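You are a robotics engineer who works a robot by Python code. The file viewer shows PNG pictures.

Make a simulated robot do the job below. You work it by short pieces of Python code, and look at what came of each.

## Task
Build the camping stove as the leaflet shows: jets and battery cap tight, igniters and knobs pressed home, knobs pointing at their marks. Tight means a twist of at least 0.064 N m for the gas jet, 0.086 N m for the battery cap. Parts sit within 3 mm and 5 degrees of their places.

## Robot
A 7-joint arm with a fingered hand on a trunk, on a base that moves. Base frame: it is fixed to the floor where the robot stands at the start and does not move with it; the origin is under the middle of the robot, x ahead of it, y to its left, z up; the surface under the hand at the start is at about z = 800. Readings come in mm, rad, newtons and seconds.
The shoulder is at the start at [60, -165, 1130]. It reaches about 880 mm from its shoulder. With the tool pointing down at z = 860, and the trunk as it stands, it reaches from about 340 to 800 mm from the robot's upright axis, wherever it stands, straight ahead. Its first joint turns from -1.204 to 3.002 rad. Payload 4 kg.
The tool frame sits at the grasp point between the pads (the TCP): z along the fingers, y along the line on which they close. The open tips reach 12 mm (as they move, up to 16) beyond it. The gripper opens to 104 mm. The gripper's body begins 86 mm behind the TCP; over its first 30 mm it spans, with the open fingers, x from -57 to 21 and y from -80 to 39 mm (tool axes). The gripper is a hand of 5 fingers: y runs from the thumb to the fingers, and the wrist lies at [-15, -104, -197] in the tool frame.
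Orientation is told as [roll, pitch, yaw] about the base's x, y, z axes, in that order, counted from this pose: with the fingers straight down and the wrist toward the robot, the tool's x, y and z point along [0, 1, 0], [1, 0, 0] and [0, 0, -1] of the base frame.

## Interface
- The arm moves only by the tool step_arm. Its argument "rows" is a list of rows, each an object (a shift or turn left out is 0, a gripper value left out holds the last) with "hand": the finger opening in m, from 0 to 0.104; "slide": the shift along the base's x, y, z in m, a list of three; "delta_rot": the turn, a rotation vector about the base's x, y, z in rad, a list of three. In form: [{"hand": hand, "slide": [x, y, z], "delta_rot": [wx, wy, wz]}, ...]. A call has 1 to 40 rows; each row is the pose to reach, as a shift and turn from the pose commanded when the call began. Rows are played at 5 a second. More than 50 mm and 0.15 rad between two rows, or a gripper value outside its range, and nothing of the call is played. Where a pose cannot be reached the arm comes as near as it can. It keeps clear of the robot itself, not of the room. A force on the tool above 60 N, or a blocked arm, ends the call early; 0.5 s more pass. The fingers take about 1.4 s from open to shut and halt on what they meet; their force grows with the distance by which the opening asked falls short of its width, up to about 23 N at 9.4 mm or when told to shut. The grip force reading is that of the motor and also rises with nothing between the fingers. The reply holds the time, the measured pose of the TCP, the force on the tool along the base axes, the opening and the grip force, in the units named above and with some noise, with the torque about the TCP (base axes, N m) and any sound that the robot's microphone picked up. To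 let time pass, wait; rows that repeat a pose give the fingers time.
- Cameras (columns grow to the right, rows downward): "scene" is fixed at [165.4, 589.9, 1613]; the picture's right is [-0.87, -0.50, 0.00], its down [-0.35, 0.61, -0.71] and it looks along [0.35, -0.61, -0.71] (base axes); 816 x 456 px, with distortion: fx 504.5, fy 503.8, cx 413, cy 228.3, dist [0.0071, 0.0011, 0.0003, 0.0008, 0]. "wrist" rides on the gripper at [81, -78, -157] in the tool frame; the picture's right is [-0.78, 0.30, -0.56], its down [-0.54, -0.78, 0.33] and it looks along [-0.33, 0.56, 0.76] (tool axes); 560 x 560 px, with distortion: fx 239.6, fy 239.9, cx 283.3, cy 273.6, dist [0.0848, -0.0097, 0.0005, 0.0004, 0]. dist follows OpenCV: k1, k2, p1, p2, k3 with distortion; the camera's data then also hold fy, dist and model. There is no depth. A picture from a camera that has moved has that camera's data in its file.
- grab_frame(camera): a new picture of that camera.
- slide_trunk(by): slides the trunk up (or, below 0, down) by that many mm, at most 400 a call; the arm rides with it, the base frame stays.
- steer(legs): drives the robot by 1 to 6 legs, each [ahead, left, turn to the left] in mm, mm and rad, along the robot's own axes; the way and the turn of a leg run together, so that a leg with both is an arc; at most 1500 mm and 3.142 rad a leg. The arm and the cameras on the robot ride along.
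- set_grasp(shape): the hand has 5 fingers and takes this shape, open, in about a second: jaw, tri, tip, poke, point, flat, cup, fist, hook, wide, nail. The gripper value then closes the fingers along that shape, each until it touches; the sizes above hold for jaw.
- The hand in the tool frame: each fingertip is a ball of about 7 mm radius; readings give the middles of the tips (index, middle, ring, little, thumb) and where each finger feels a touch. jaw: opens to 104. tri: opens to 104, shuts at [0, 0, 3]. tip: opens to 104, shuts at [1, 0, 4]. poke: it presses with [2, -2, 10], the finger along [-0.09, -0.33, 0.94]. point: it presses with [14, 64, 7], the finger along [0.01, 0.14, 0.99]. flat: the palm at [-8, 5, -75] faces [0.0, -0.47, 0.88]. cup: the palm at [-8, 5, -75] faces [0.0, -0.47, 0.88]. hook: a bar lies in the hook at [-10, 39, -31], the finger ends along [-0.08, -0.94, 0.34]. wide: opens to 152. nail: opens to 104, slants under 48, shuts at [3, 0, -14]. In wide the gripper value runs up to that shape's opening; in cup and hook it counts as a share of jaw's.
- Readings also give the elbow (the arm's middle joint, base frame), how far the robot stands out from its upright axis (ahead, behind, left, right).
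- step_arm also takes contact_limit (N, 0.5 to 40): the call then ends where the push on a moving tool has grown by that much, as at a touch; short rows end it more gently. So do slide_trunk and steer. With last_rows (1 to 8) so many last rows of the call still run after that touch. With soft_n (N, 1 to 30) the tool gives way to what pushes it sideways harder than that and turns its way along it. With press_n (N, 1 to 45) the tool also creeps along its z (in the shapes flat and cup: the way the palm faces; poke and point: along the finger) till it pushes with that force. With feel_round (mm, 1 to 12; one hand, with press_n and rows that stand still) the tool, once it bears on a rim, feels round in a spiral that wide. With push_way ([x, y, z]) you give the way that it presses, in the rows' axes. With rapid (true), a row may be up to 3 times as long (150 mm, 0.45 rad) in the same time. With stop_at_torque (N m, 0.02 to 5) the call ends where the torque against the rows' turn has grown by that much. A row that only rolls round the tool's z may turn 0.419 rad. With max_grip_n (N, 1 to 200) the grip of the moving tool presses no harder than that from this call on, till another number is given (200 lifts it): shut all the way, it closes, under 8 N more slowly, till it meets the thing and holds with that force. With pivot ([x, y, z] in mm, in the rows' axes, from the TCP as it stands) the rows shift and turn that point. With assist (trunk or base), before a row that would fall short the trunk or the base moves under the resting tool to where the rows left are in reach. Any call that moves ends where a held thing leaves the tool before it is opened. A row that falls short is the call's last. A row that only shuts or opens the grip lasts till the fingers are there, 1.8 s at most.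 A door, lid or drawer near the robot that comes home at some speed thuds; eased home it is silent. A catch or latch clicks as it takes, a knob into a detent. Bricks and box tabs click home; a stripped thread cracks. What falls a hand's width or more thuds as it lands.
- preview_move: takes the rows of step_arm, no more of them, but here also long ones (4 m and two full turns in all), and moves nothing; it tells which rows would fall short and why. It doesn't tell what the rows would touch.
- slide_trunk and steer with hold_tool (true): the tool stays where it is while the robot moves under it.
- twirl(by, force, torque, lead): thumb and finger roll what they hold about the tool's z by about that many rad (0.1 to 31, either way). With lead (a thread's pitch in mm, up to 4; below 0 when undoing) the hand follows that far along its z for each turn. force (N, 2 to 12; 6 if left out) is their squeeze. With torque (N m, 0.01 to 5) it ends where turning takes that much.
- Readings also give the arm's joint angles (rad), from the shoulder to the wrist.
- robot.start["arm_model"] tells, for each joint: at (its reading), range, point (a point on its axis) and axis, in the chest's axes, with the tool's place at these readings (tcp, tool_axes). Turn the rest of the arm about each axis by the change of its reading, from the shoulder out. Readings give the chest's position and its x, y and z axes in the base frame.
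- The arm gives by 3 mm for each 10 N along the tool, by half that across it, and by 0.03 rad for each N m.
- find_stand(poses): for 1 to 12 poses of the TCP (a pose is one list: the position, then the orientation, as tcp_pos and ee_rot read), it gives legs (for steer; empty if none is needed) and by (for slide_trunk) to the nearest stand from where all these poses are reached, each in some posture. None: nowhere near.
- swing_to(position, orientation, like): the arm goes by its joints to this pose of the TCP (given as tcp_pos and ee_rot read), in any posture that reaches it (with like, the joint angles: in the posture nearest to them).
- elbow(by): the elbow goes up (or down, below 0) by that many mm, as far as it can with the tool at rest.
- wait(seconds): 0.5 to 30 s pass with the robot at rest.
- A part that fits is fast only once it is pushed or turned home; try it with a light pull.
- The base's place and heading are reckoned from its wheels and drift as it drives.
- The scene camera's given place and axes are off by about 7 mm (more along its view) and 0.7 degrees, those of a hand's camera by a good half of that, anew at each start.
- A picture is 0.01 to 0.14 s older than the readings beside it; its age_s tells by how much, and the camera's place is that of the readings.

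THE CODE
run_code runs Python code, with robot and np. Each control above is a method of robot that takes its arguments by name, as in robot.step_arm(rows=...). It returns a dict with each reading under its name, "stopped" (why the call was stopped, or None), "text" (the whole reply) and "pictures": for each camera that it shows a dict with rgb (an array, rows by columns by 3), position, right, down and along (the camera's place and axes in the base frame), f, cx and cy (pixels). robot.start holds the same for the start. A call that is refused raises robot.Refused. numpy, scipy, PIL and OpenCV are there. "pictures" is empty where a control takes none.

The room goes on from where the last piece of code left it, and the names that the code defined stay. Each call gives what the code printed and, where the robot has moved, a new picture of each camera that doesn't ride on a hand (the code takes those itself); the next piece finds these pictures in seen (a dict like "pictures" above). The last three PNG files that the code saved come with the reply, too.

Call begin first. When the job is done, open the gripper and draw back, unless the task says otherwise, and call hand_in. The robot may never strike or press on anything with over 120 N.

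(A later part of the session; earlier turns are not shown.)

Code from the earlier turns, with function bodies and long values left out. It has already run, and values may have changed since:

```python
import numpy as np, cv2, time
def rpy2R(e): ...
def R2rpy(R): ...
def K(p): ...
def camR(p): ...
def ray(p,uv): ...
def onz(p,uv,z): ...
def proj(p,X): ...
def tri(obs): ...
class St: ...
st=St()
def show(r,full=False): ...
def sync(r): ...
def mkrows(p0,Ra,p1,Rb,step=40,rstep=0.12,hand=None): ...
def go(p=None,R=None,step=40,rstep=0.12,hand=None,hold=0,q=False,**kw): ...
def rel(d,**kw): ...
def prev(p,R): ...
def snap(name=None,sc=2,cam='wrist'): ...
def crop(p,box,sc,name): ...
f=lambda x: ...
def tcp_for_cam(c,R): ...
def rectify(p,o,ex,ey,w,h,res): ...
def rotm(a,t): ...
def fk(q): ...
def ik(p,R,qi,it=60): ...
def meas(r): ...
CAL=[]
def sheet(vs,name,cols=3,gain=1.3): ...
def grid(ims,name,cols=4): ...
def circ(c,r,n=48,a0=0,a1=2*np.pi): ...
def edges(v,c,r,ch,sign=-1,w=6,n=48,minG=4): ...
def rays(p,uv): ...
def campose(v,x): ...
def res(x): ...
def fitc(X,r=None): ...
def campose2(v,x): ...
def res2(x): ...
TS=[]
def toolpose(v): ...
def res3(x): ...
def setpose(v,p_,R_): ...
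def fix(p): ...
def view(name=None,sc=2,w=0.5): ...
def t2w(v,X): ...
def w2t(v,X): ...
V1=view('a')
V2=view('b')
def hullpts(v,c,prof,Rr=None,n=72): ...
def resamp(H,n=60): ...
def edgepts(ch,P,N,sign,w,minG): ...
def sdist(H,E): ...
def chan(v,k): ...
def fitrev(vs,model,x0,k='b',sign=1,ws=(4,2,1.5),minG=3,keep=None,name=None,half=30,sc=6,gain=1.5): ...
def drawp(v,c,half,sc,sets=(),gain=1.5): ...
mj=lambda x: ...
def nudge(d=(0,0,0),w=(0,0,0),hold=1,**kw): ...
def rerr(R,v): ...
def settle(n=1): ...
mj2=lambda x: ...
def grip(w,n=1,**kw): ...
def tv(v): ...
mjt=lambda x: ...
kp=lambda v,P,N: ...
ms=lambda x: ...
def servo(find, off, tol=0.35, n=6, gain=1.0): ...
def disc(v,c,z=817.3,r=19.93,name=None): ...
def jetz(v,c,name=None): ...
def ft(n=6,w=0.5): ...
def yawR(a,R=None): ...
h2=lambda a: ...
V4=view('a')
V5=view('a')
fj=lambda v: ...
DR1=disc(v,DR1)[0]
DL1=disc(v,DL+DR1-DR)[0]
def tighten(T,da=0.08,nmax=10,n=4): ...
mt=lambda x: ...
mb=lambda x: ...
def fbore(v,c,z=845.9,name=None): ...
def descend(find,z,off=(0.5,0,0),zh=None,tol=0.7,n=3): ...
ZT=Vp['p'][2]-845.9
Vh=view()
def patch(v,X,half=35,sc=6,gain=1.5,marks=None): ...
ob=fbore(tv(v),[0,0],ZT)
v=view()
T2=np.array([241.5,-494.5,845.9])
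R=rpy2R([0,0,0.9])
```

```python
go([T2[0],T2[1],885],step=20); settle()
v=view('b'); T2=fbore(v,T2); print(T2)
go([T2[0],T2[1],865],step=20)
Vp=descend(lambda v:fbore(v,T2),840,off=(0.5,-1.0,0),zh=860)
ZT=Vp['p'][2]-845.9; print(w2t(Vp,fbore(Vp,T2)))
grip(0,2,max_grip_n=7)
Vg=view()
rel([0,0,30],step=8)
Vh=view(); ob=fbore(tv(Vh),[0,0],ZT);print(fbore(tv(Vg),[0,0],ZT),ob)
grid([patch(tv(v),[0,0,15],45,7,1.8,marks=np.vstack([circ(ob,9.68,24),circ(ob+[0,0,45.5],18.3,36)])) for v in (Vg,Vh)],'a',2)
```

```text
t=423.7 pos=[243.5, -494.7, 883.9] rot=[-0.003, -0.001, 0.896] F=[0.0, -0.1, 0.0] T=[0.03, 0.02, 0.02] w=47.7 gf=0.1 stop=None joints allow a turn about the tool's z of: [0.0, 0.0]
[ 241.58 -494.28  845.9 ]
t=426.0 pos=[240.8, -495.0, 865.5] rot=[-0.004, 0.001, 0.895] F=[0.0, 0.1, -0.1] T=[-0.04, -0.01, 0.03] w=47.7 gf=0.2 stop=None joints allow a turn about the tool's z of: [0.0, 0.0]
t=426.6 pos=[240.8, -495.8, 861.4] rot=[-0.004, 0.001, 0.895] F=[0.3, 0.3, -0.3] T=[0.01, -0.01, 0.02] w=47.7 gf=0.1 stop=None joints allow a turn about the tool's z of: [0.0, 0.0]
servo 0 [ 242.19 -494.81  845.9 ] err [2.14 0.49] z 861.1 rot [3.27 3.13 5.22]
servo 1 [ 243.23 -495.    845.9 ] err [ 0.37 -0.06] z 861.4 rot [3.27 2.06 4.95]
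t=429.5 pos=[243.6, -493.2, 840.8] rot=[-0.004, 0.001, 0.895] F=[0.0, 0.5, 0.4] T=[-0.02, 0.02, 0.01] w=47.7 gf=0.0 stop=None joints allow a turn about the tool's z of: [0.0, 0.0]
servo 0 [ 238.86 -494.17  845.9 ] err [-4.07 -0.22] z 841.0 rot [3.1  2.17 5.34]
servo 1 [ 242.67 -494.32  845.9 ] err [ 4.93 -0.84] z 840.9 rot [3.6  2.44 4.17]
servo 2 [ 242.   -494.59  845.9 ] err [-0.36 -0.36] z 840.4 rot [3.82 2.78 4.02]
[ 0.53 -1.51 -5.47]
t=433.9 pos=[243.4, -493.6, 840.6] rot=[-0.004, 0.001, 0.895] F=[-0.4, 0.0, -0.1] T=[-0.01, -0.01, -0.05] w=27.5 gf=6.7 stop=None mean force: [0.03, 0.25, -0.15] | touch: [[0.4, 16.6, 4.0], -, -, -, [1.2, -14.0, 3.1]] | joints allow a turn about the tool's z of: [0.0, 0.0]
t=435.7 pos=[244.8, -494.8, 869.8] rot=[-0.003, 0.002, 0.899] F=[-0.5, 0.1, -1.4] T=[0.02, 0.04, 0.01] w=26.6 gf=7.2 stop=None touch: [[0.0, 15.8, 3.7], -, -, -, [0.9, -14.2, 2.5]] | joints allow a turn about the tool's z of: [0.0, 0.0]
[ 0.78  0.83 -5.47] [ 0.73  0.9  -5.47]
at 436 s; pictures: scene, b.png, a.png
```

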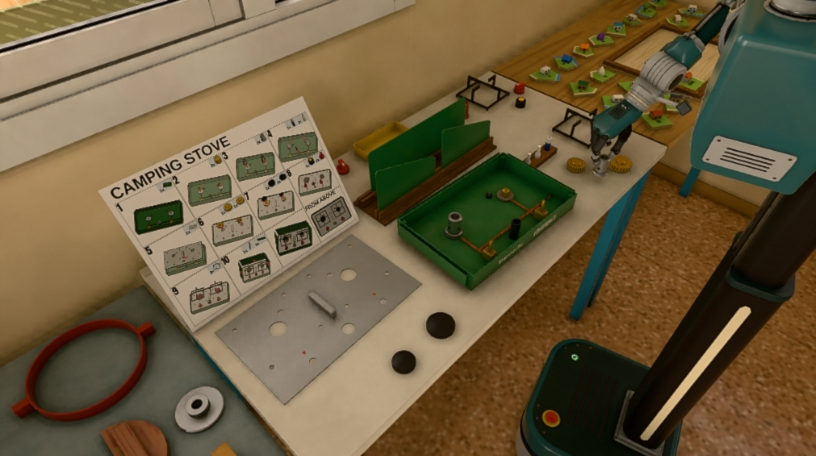

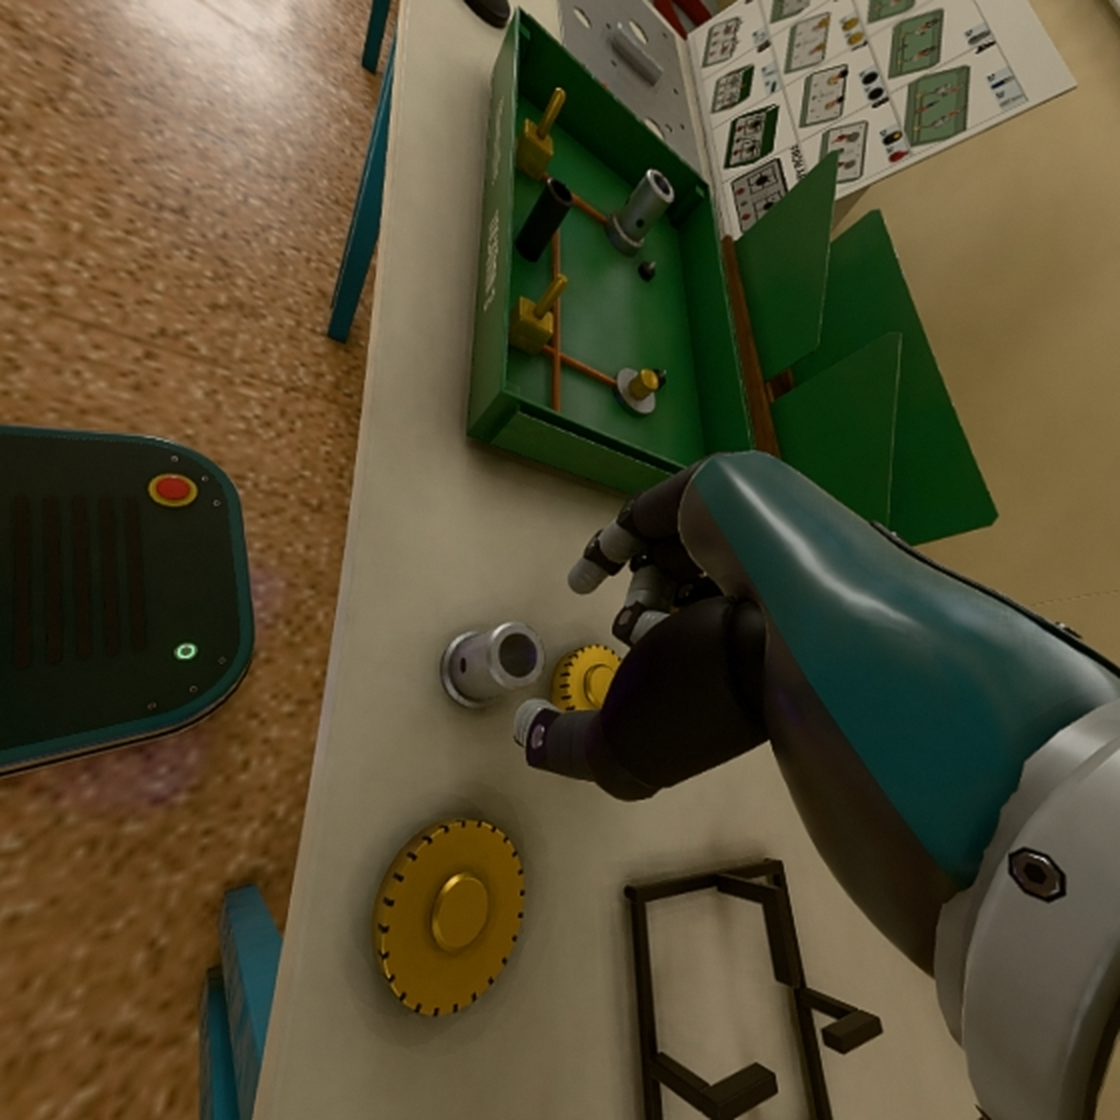

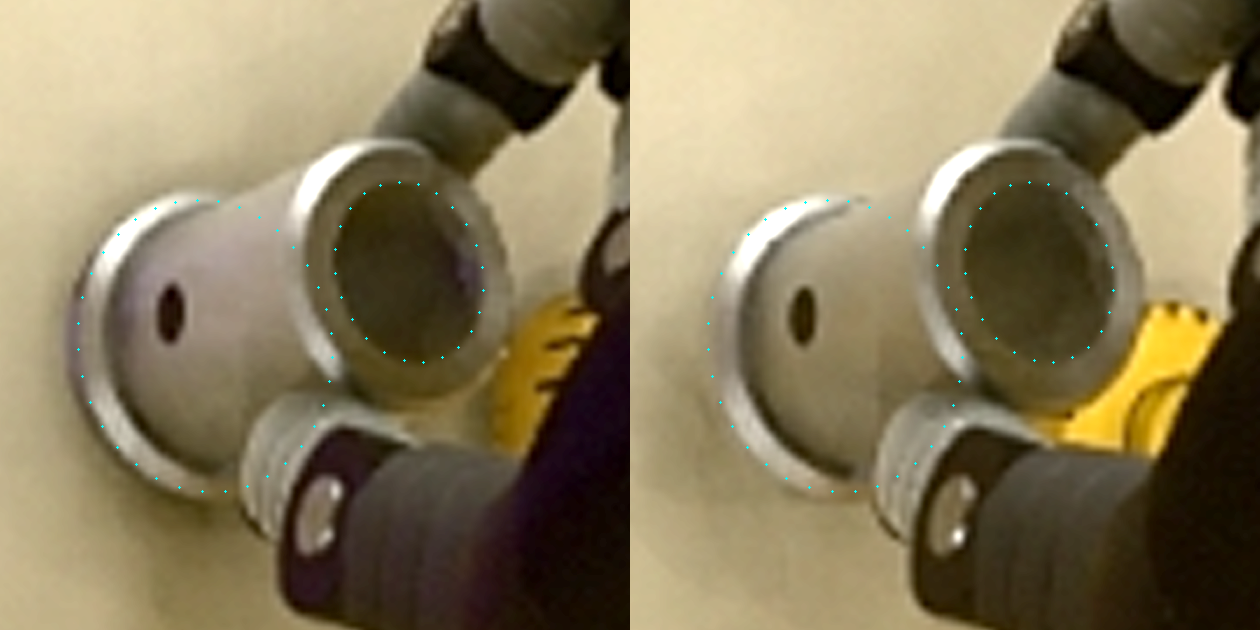

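```python
rel([0,0,80])
OFF=np.array([0.7,0.7,40.0])
R=rpy2R([0,0,0.7]); P=DR1[:2]-(R@OFF)[:2]
go([P[0],P[1],950],R); print(st.last['joint angles'])
go([P[0],P[1],900],step=25); settle()
go([P[0],P[1],877],step=12,contact_limit=3)
v=view(); ob2=fbore(tv(v),ob,ZT); print(ob2); OFF[:2]+=0.5*(ob2-ob)[:2]
v,e=servo(lambda v: disc(v,DR1)[0],OFF,tol=0.45,n=5)
im0=patch(tv(v),[0,0,15],50,7,1.8,marks=circ(ob+[0,0,45.5],18.3,36))
r=rel([0,0,-24],step=1.5,contact_limit=2.5)
v=view(); print(v['p'],v['r']['ft_force'],v['r']['torque'],fbore(tv(v),[0,0],ZT))
grid([im0,patch(tv(v),[0,0,15],50,7,1.8)],'a',2)
```

```text
t=437.3 pos=[243.2, -496.1, 951.2] rot=[0.003, -0.001, 0.898] F=[0.1, 0.5, -0.2] T=[0.02, 0.02, -0.01] w=26.6 gf=6.9 stop=None touch: [[-1.2, 14.6, 3.9], -, -, -, [0.4, -14.9, 3.6]] | joints allow a turn about the tool's z of: [0.0, 0.0]
t=438.0 pos=[261.4, -478.7, 950.7] rot=[0.006, 0.002, 0.884] F=[0.6, -0.5, -0.4] T=[-0.02, 0.02, -0.01] w=26.6 gf=6.4 stop=None touch: [[-0.9, 15.5, 4.6], -, -, -, [1.1, -14.3, 2.7]] | out of reach, approached as far as the arm can: row 1 (row 1: joint 4 at its end (1 is at the shoulder); short by 13.0 mm and 0.017 rad) | joints allow a turn about the tool's z of: [0.0, 0.0]
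[0.361, 1.861, -1.152, 2.515, 1.016, -0.271, 0.052]
t=440.5 pos=[419.7, -314.4, 897.9] rot=[0.004, 0.002, 0.884] F=[-0.2, -1.2, -0.5] T=[0.0, -0.03, -0.02] w=26.8 gf=5.0 stop=None touch: [[-1.7, 14.4, 2.9], -, -, -, [1.4, -14.4, 3.5]] | joints allow a turn about the tool's z of: [1.92, -3.491]
t=442.9 pos=[417.9, -316.8, 876.4] rot=[0.004, 0.002, 0.884] F=[-0.2, 0.1, -1.6] T=[0.02, -0.03, -0.01] w=26.3 gf=5.1 stop=None touch: [[0.0, 14.9, 4.3], -, -, -, [1.5, -14.7, 2.9]] | joints allow a turn about the tool's z of: [1.571, -3.665]
[ 0.94 -0.01 -5.47]
servo 0 [ 418.11 -314.98  817.3 ] err [1.7  0.58] z 876.4 rot [1.1  1.76 1.08]
servo 1 [ 417.91 -313.61  817.3 ] err [-0.25  0.12] z 876.8 rot [0.74 1.68 0.52]
t=448.7 pos=[417.4, -315.3, 853.9] rot=[0.004, 0.001, 0.884] F=[1.3, 0.9, 1.0] T=[0.01, -0.01, -0.01] w=29.1 gf=3.3 stop=None touch: [[-1.0, 15.2, 2.6], -, -, -, [0.8, -13.5, 2.4]] | joints allow a turn about the tool's z of: [2.094, -3.491]
[ 417.49 -315.08  853.69] [-0.4, 0.3, 0.5] [0.03, -0.01, 0.0] [ 3.49  1.18 -5.47]
at 449 s; pictures: scene, a.png
```

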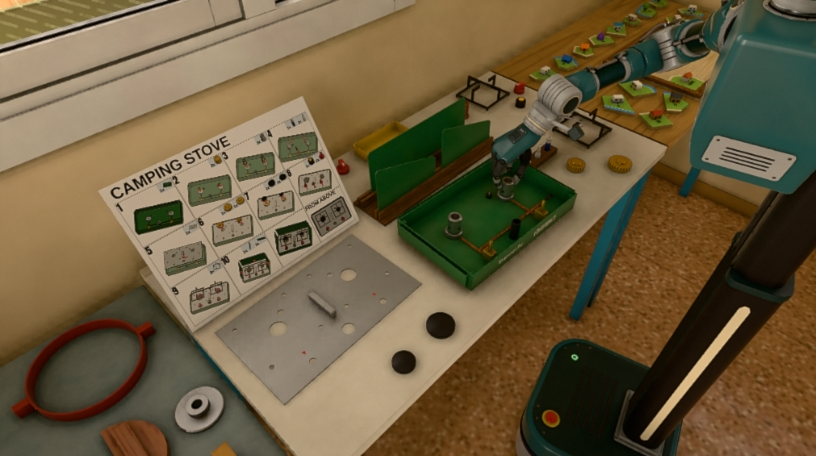

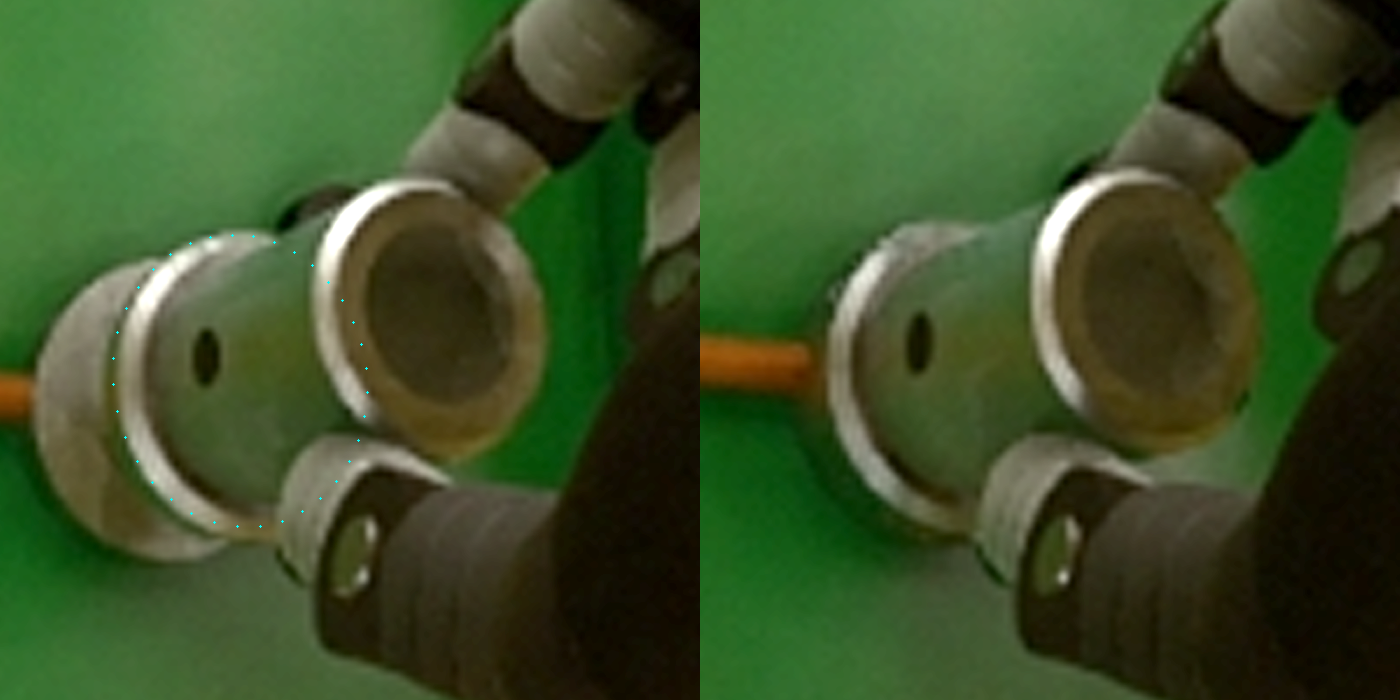

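```python
_go=go
exec(open('m.py').read().split("def go(")[1].join(["def _go0(",""]).split("def rel(")[0].replace("r=go(","r=_go0(").replace("return go(","return _go0("))
def go(*a,ok=False,**k):
    r=_go0(*a,**k)
    if not ok:
        if 'out of reach' in r['text']: raise Exception('fell short')
        if r['stopped'] and not any(x in k for x in('contact_limit','press_n','stop_at_torque')): raise Exception('stopped')
    return r
grip(46)
rel([0,0,40],step=10)
v=view('b'); 
for D in (DL1,DR1): print('bore',fitrev([v],lambda x:([x[0],x[1],0],[(9.68,862.6)]),D[:2],'l',1,ws=(3,1.5),minG=2,name='a',half=50,sc=7),D)
print(disc(v,DR1))
```

```text
t=450.9 pos=[417.7, -315.3, 853.5] rot=[0.004, 0.002, 0.884] F=[0.1, 0.6, -0.4] T=[-0.02, -0.03, 0.01] w=45.5 gf=0.1 stop=None mean force: [0.01, 0.2, 0.45] | joints allow a turn about the tool's z of: [2.094, -3.491]
t=452.2 pos=[418.6, -315.7, 893.5] rot=[0.004, 0.002, 0.884] F=[0.2, -0.1, -0.4] T=[-0.01, -0.01, 0.0] w=45.6 gf=0.0 stop=None joints allow a turn about the tool's z of: [1.92, -3.491]
bore (array([ 470.81, -143.34]), 0.08342928576351483, 60) [ 471.69 -141.38  817.3 ]
bore (array([ 416.93, -313.96]), 0.08948053703340975, 60) [ 418.35 -313.24  817.3 ]
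(array([ 419.32, -313.99,  817.3 ]), 36, np.float64(0.20309992028879975), np.float64(19.97782142034149))
at 453 s; pictures: scene, b.png, a.png
```

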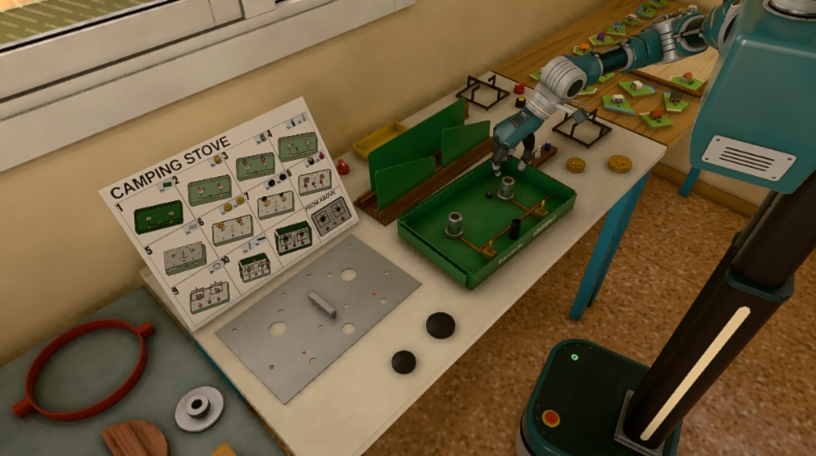

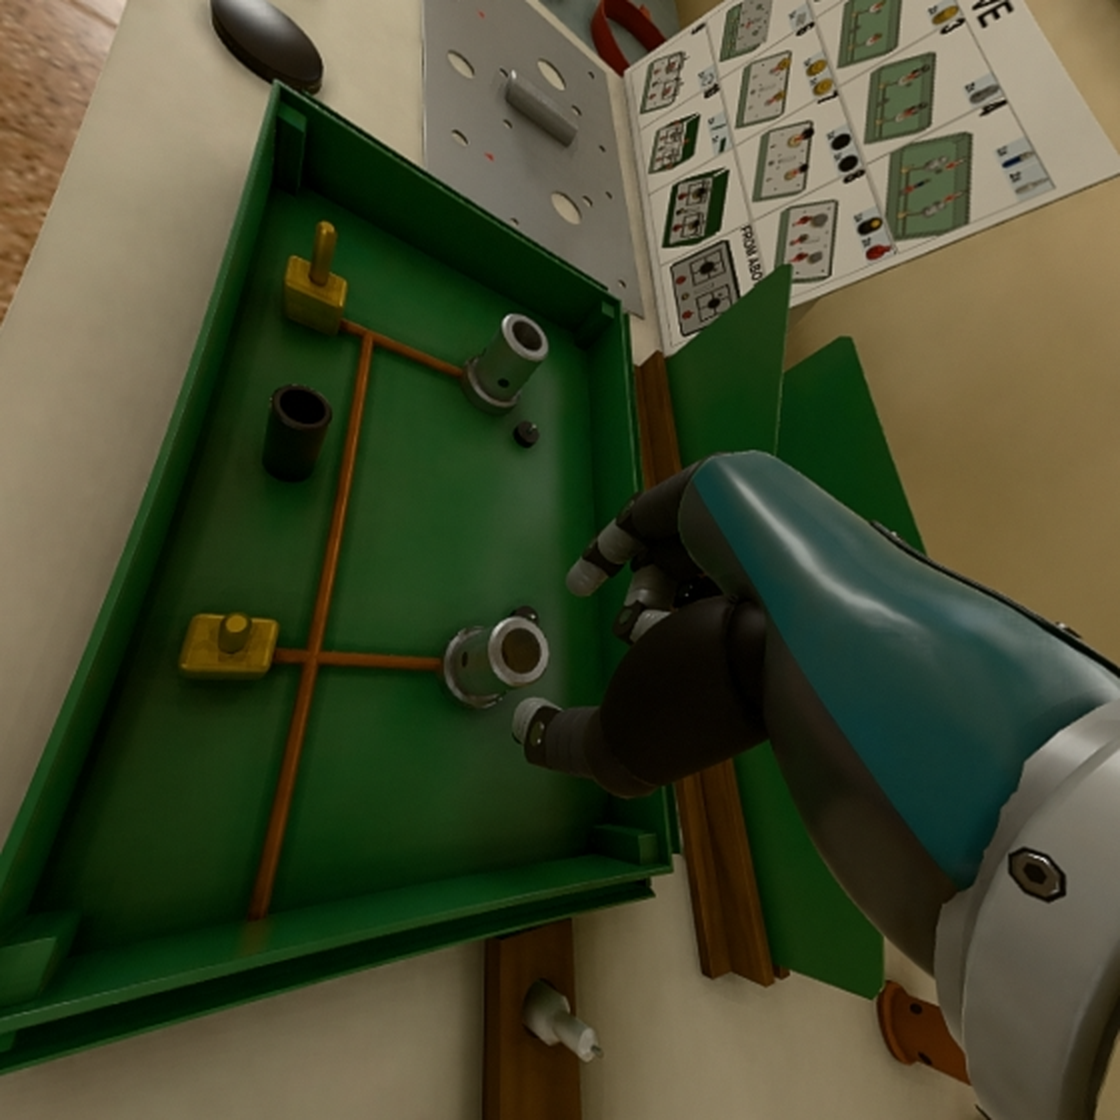

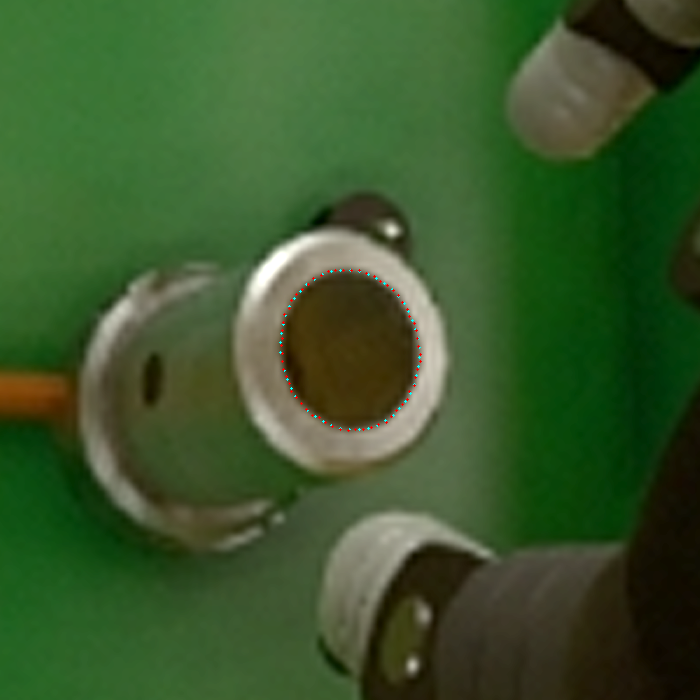

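```python
Vt=v
rel([0,0,50])
go([420,-480,930],rpy2R([0,0,0.7]),hand=30)
V7=view('a')
go([420,-500,920],rpy2R([0,0,-0.3]))
V8=view('b'); print(st.last['joint angles'])
```

```text
t=453.6 pos=[418.5, -314.2, 944.4] rot=[0.004, 0.002, 0.884] F=[-0.6, 0.6, -0.1] T=[0.0, -0.01, 0.05] w=45.6 gf=0.1 stop=None joints allow a turn about the tool's z of: [1.222, -3.665]
t=455.6 pos=[421.0, -482.2, 929.3] rot=[-0.001, -0.005, 0.7] F=[0.5, 0.1, -0.1] T=[-0.02, 0.01, 0.04] w=31.3 gf=0.1 stop=None joints allow a turn about the tool's z of: [2.443, -3.316]
t=458.3 pos=[418.7, -502.0, 920.2] rot=[0.0, -0.006, -0.301] F=[0.2, -0.3, 0.6] T=[-0.01, 0.01, -0.02] w=31.4 gf=0.2 stop=None joints allow a turn about the tool's z of: [1.571, -4.189]
[0.452, 1.257, -0.944, 2.323, 0.387, -1.3, 1.421]
at 459 s; pictures: scene, a.png, b.png
```

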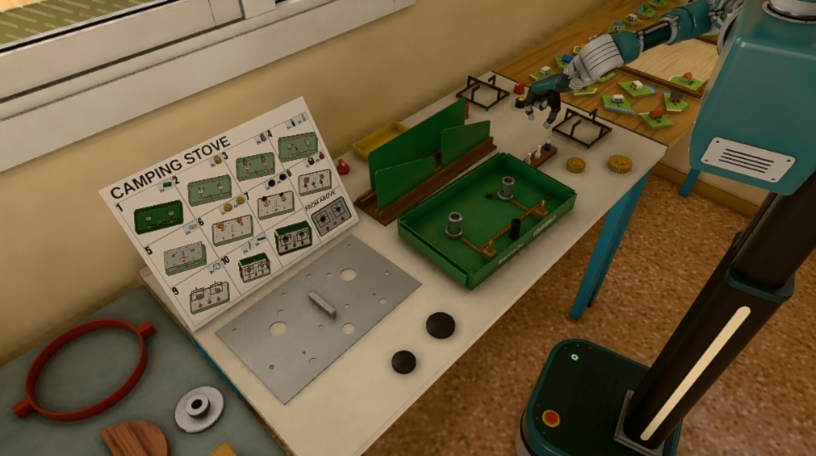

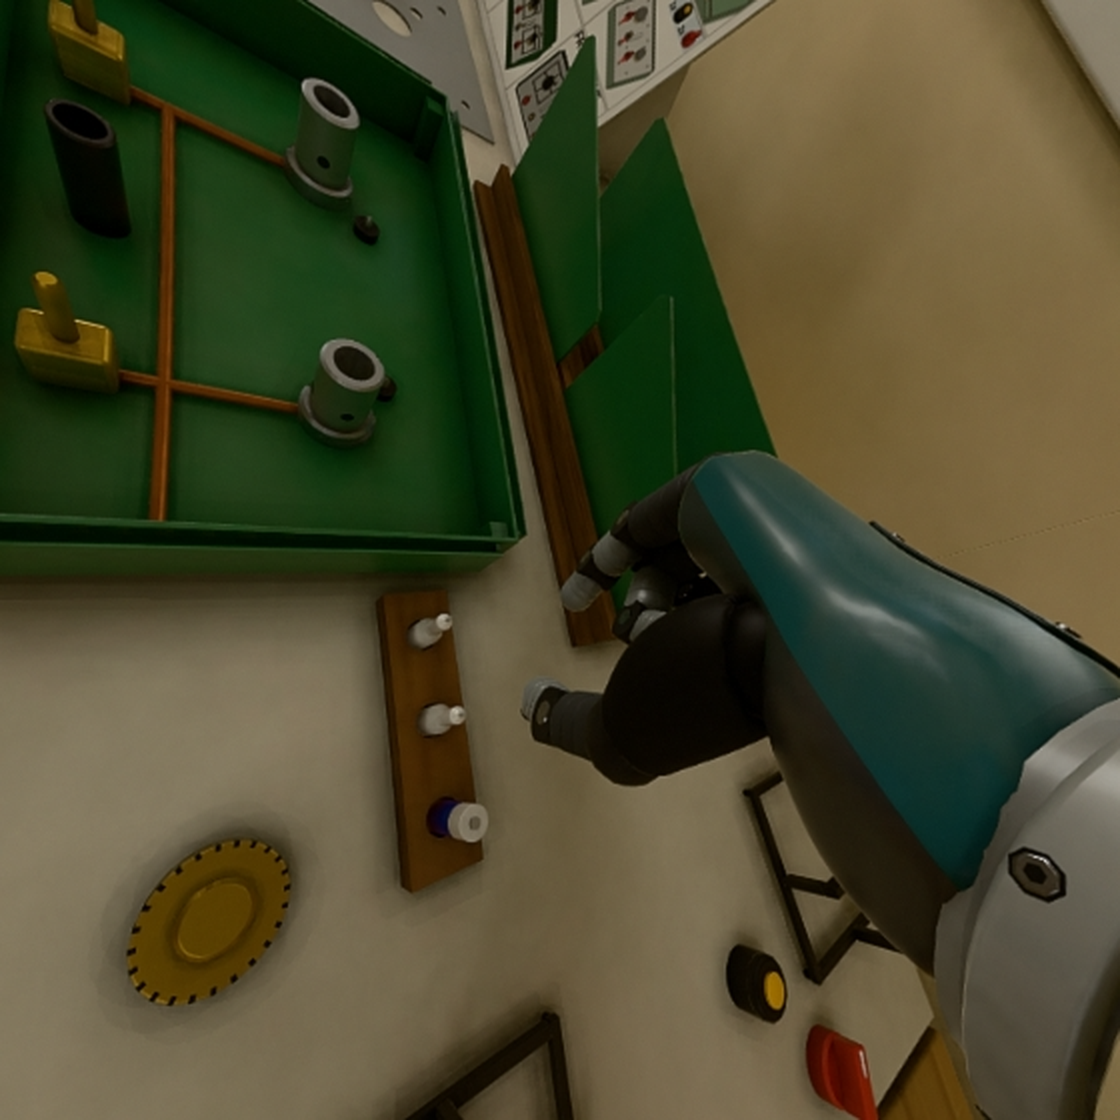

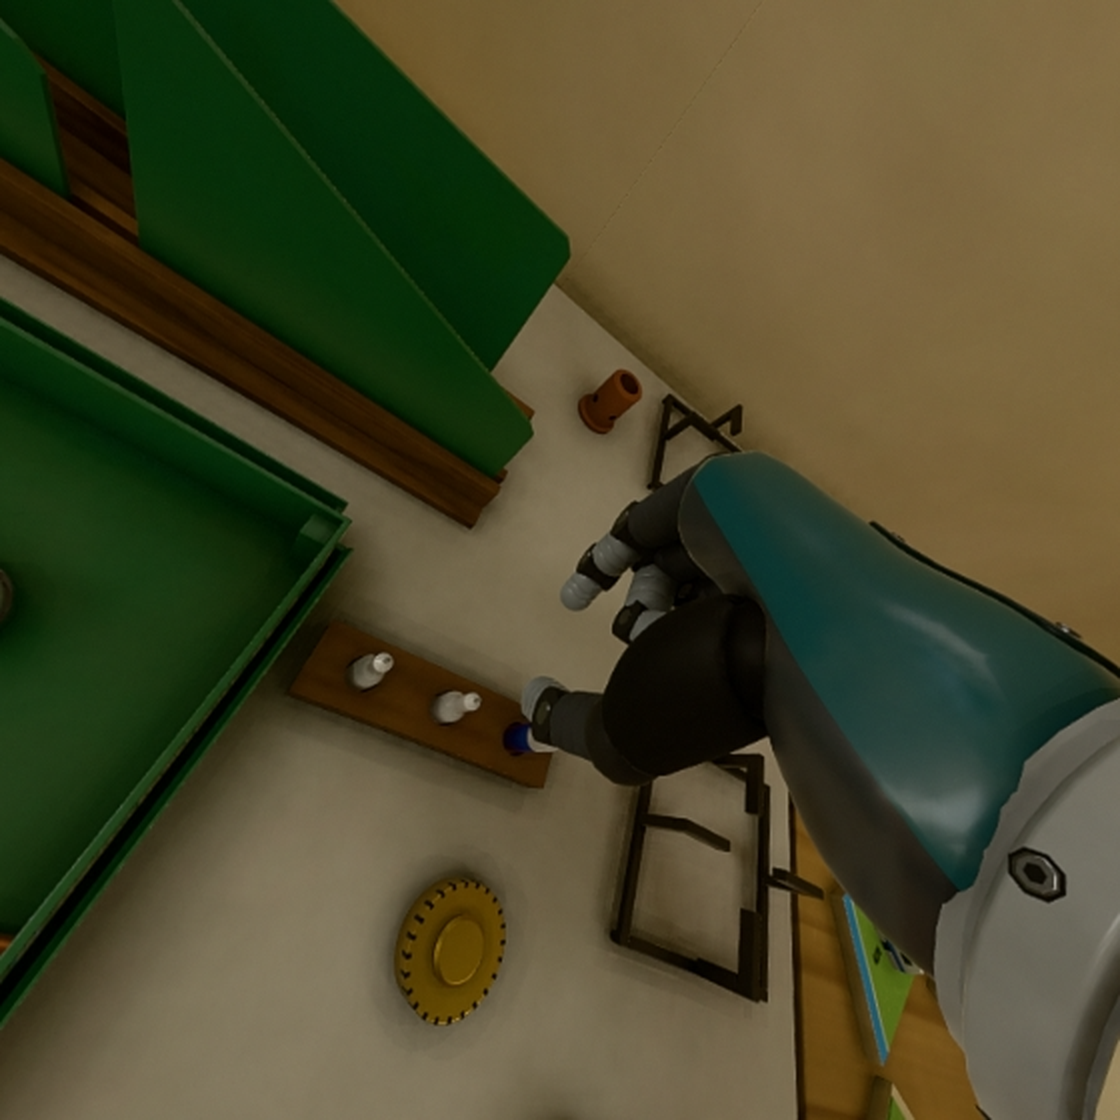

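```python
I1,e_=tri([(V7,h2((444,622))),(V8,h2((383,662))),(V2,h2((394,433))),(V4,h2((347,928)))]);print('I1 top',I1,e_)
I2,e_=tri([(V7,h2((456,715))),(V8,h2((472,702))),(V2,h2((479,470))),(V4,h2((437,912)))]);print('I2 top',I2,e_)
B1,e_=tri([(V7,h2((475,822))),(V2,h2((550,499))),(V4,h2((513,901))),(V5,h2((132,797)))]);print('B top',B1,e_)
SL,e_=tri([(V7,h2((367,225))),(Vt,h2((529,432))),(TS[-1],h2((299,406))),(CAL[0],h2((336,569))),(V1,h2((388,155)))]);print('SL',SL,e_)
SR,e_=tri([(TS[-1],h2((481,596))),(CAL[0],h2((474,705))),(V1,h2((479,323))),(CAL[5],(164,253))]);print('SR',SR,e_)
def ruler(c,z0,z1): return [[c[0],c[1],z] for z in np.arange(z0,z1+1,10)]
vs=[V2,Vt,TS[-1],CAL[0],V8,V7]
grid([patch(v,I1-[0,0,20],30,8,1.8,marks=ruler(I1,800,870)) for v in vs],'a',3)
grid([patch(v,SL,16,15,3,marks=ruler(SL,800,830)) for v in (V7,Vt,TS[-1],V1,CAL[3],CAL[5])],'b',3)
```

```text
I1 top [ 413.5  -452.36  849.58] [0.6508952947967362, 0.7256575556084636, 0.4019230795859924, 1.231586698786996]
I2 top [ 401.79 -496.03  850.07] [0.4853497360644894, 0.37809313292579527, 0.42718829928925206, 0.7353531760219288]
B top [ 391.44 -540.2   851.46] [0.4842027670228501, 0.16108265063954746, 1.7056893995919638, 2.3967268543000833]
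SL [ 489.41 -175.36  815.9 ] [0.44852257421962854, 0.5576838167867291, 1.0829615794944238, 0.36367635194278497, 0.28205379442233297]
SR [ 451.96 -294.81  815.61] [0.1775217636499364, 0.16404082537242812, 0.3376966225240698, 0.5753785216405091]
at 459 s; pictures: a.png, b.png
```

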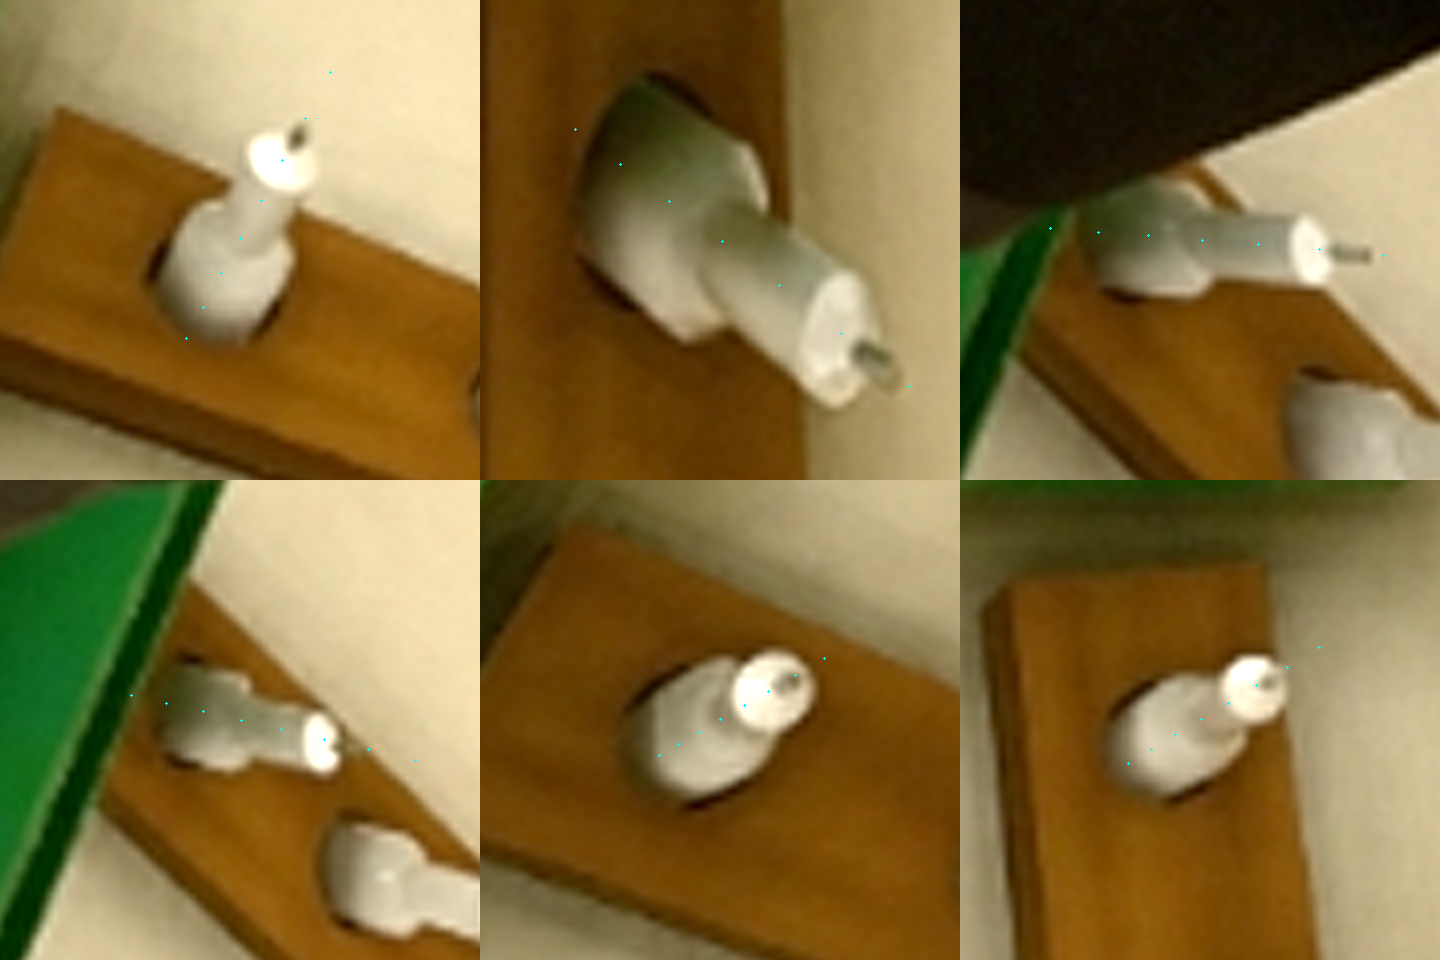

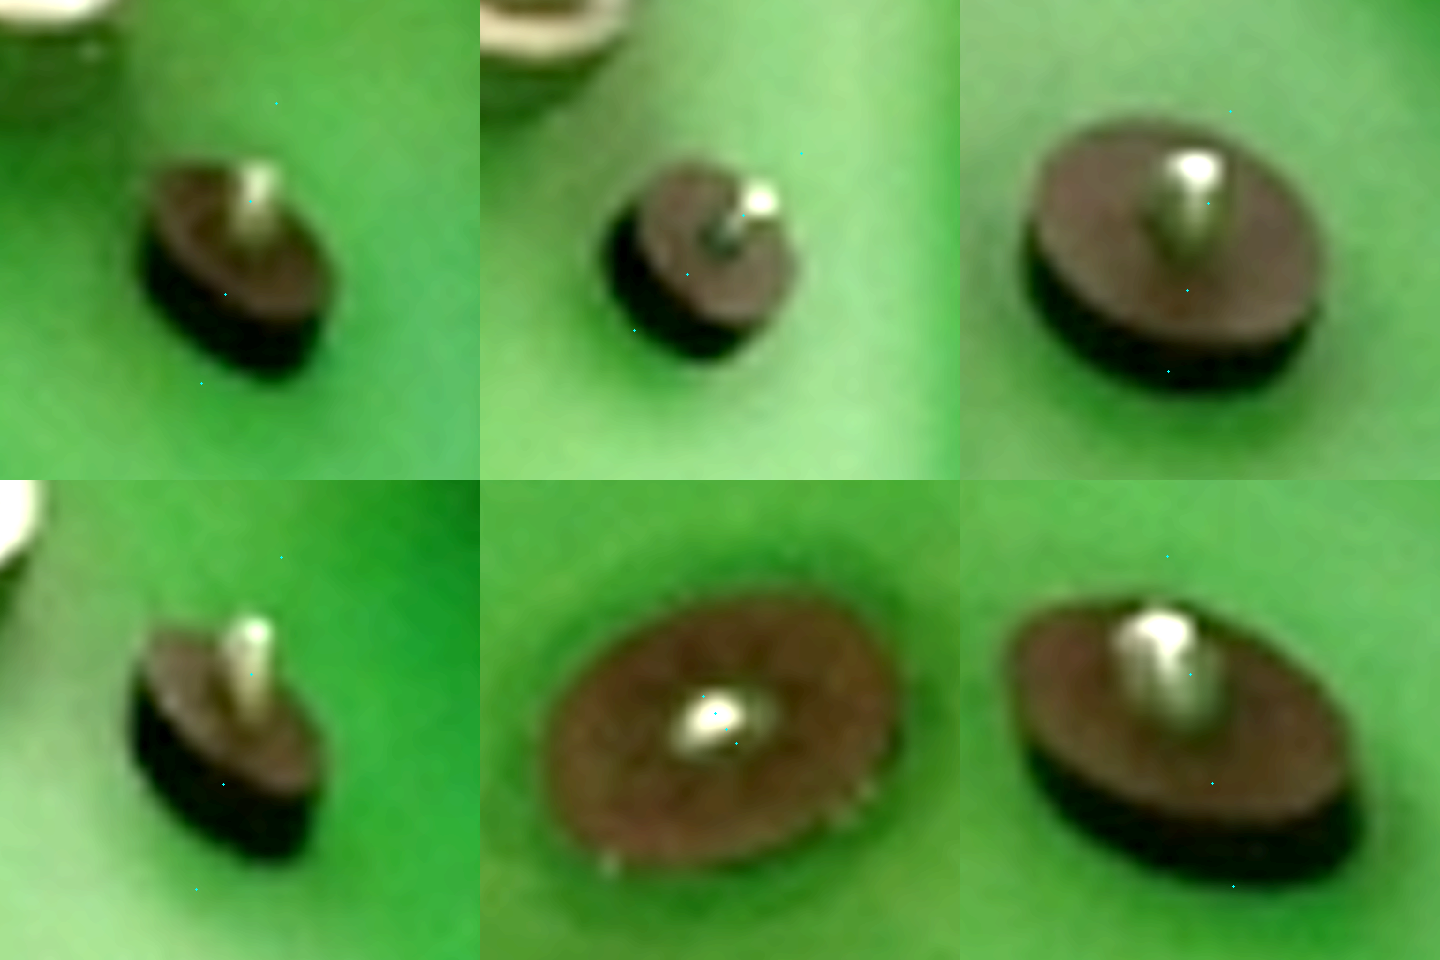

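```python
mI=lambda x:([x[0],x[1],0],[(x[3],x[2])])
print('ign top',fitrev([V2,TS[-1],CAL[0],V8,V7,Vt],mI,[413.5,-452.4,848.5,4.6],'b',-1,ws=(2,1.2),name='a',half=14,sc=14))
mS=lambda x:([x[0],x[1],0],[(x[4],x[2]),(x[4],x[3])])
print('sockL',fitrev([V7,Vt,TS[-1],V1,CAL[3],CAL[5],CAL[0],CAL[2]],mS,[489.4,-175.4,809,816,8],'g',1,ws=(2,1.2),name='b',half=16,sc=12,gain=3))
print('sockR',fitrev([TS[-1],V1,CAL[3],CAL[5],CAL[0],CAL[2],CAL[4]],mS,[452,-294.8,809,816,8],'g',1,ws=(2,1.2)))
BH,e_=tri([(V7,h2((80,121))),(Vt,h2((301,405))),(TS[-1],h2((77,698))),(V1,h2((214,136)))]);print('BH',BH,e_)
print('holder bore',fitrev([V7,Vt,TS[-1],CAL[7],CAL[0]],mI,[*BH,9],'r',1,ws=(3,1.5),minG=1,name='c',half=36,sc=6,gain=4))
```

```text
ign top (array([ 413.47, -452.82,  848.99,    3.96]), 0.2756382761399436, 357)
sockL (array([ 488.66, -175.1 ,  809.84,  816.76,    7.88]), 0.26827089039475993, 472)
sockR (array([ 451.5 , -295.45,  809.64,  816.65,    7.87]), 0.1945088843265239, 419)
BH [ 350.92 -197.89  856.2 ] [0.8633100827381456, 0.2102359204442183, 1.5081875984284636, 0.20210672734535856]
holder bore (array([ 351.19, -198.06,  856.45,    7.7 ]), 0.30259969759731575, 271)
at 459 s; pictures: a.png, b.png, c.png
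```

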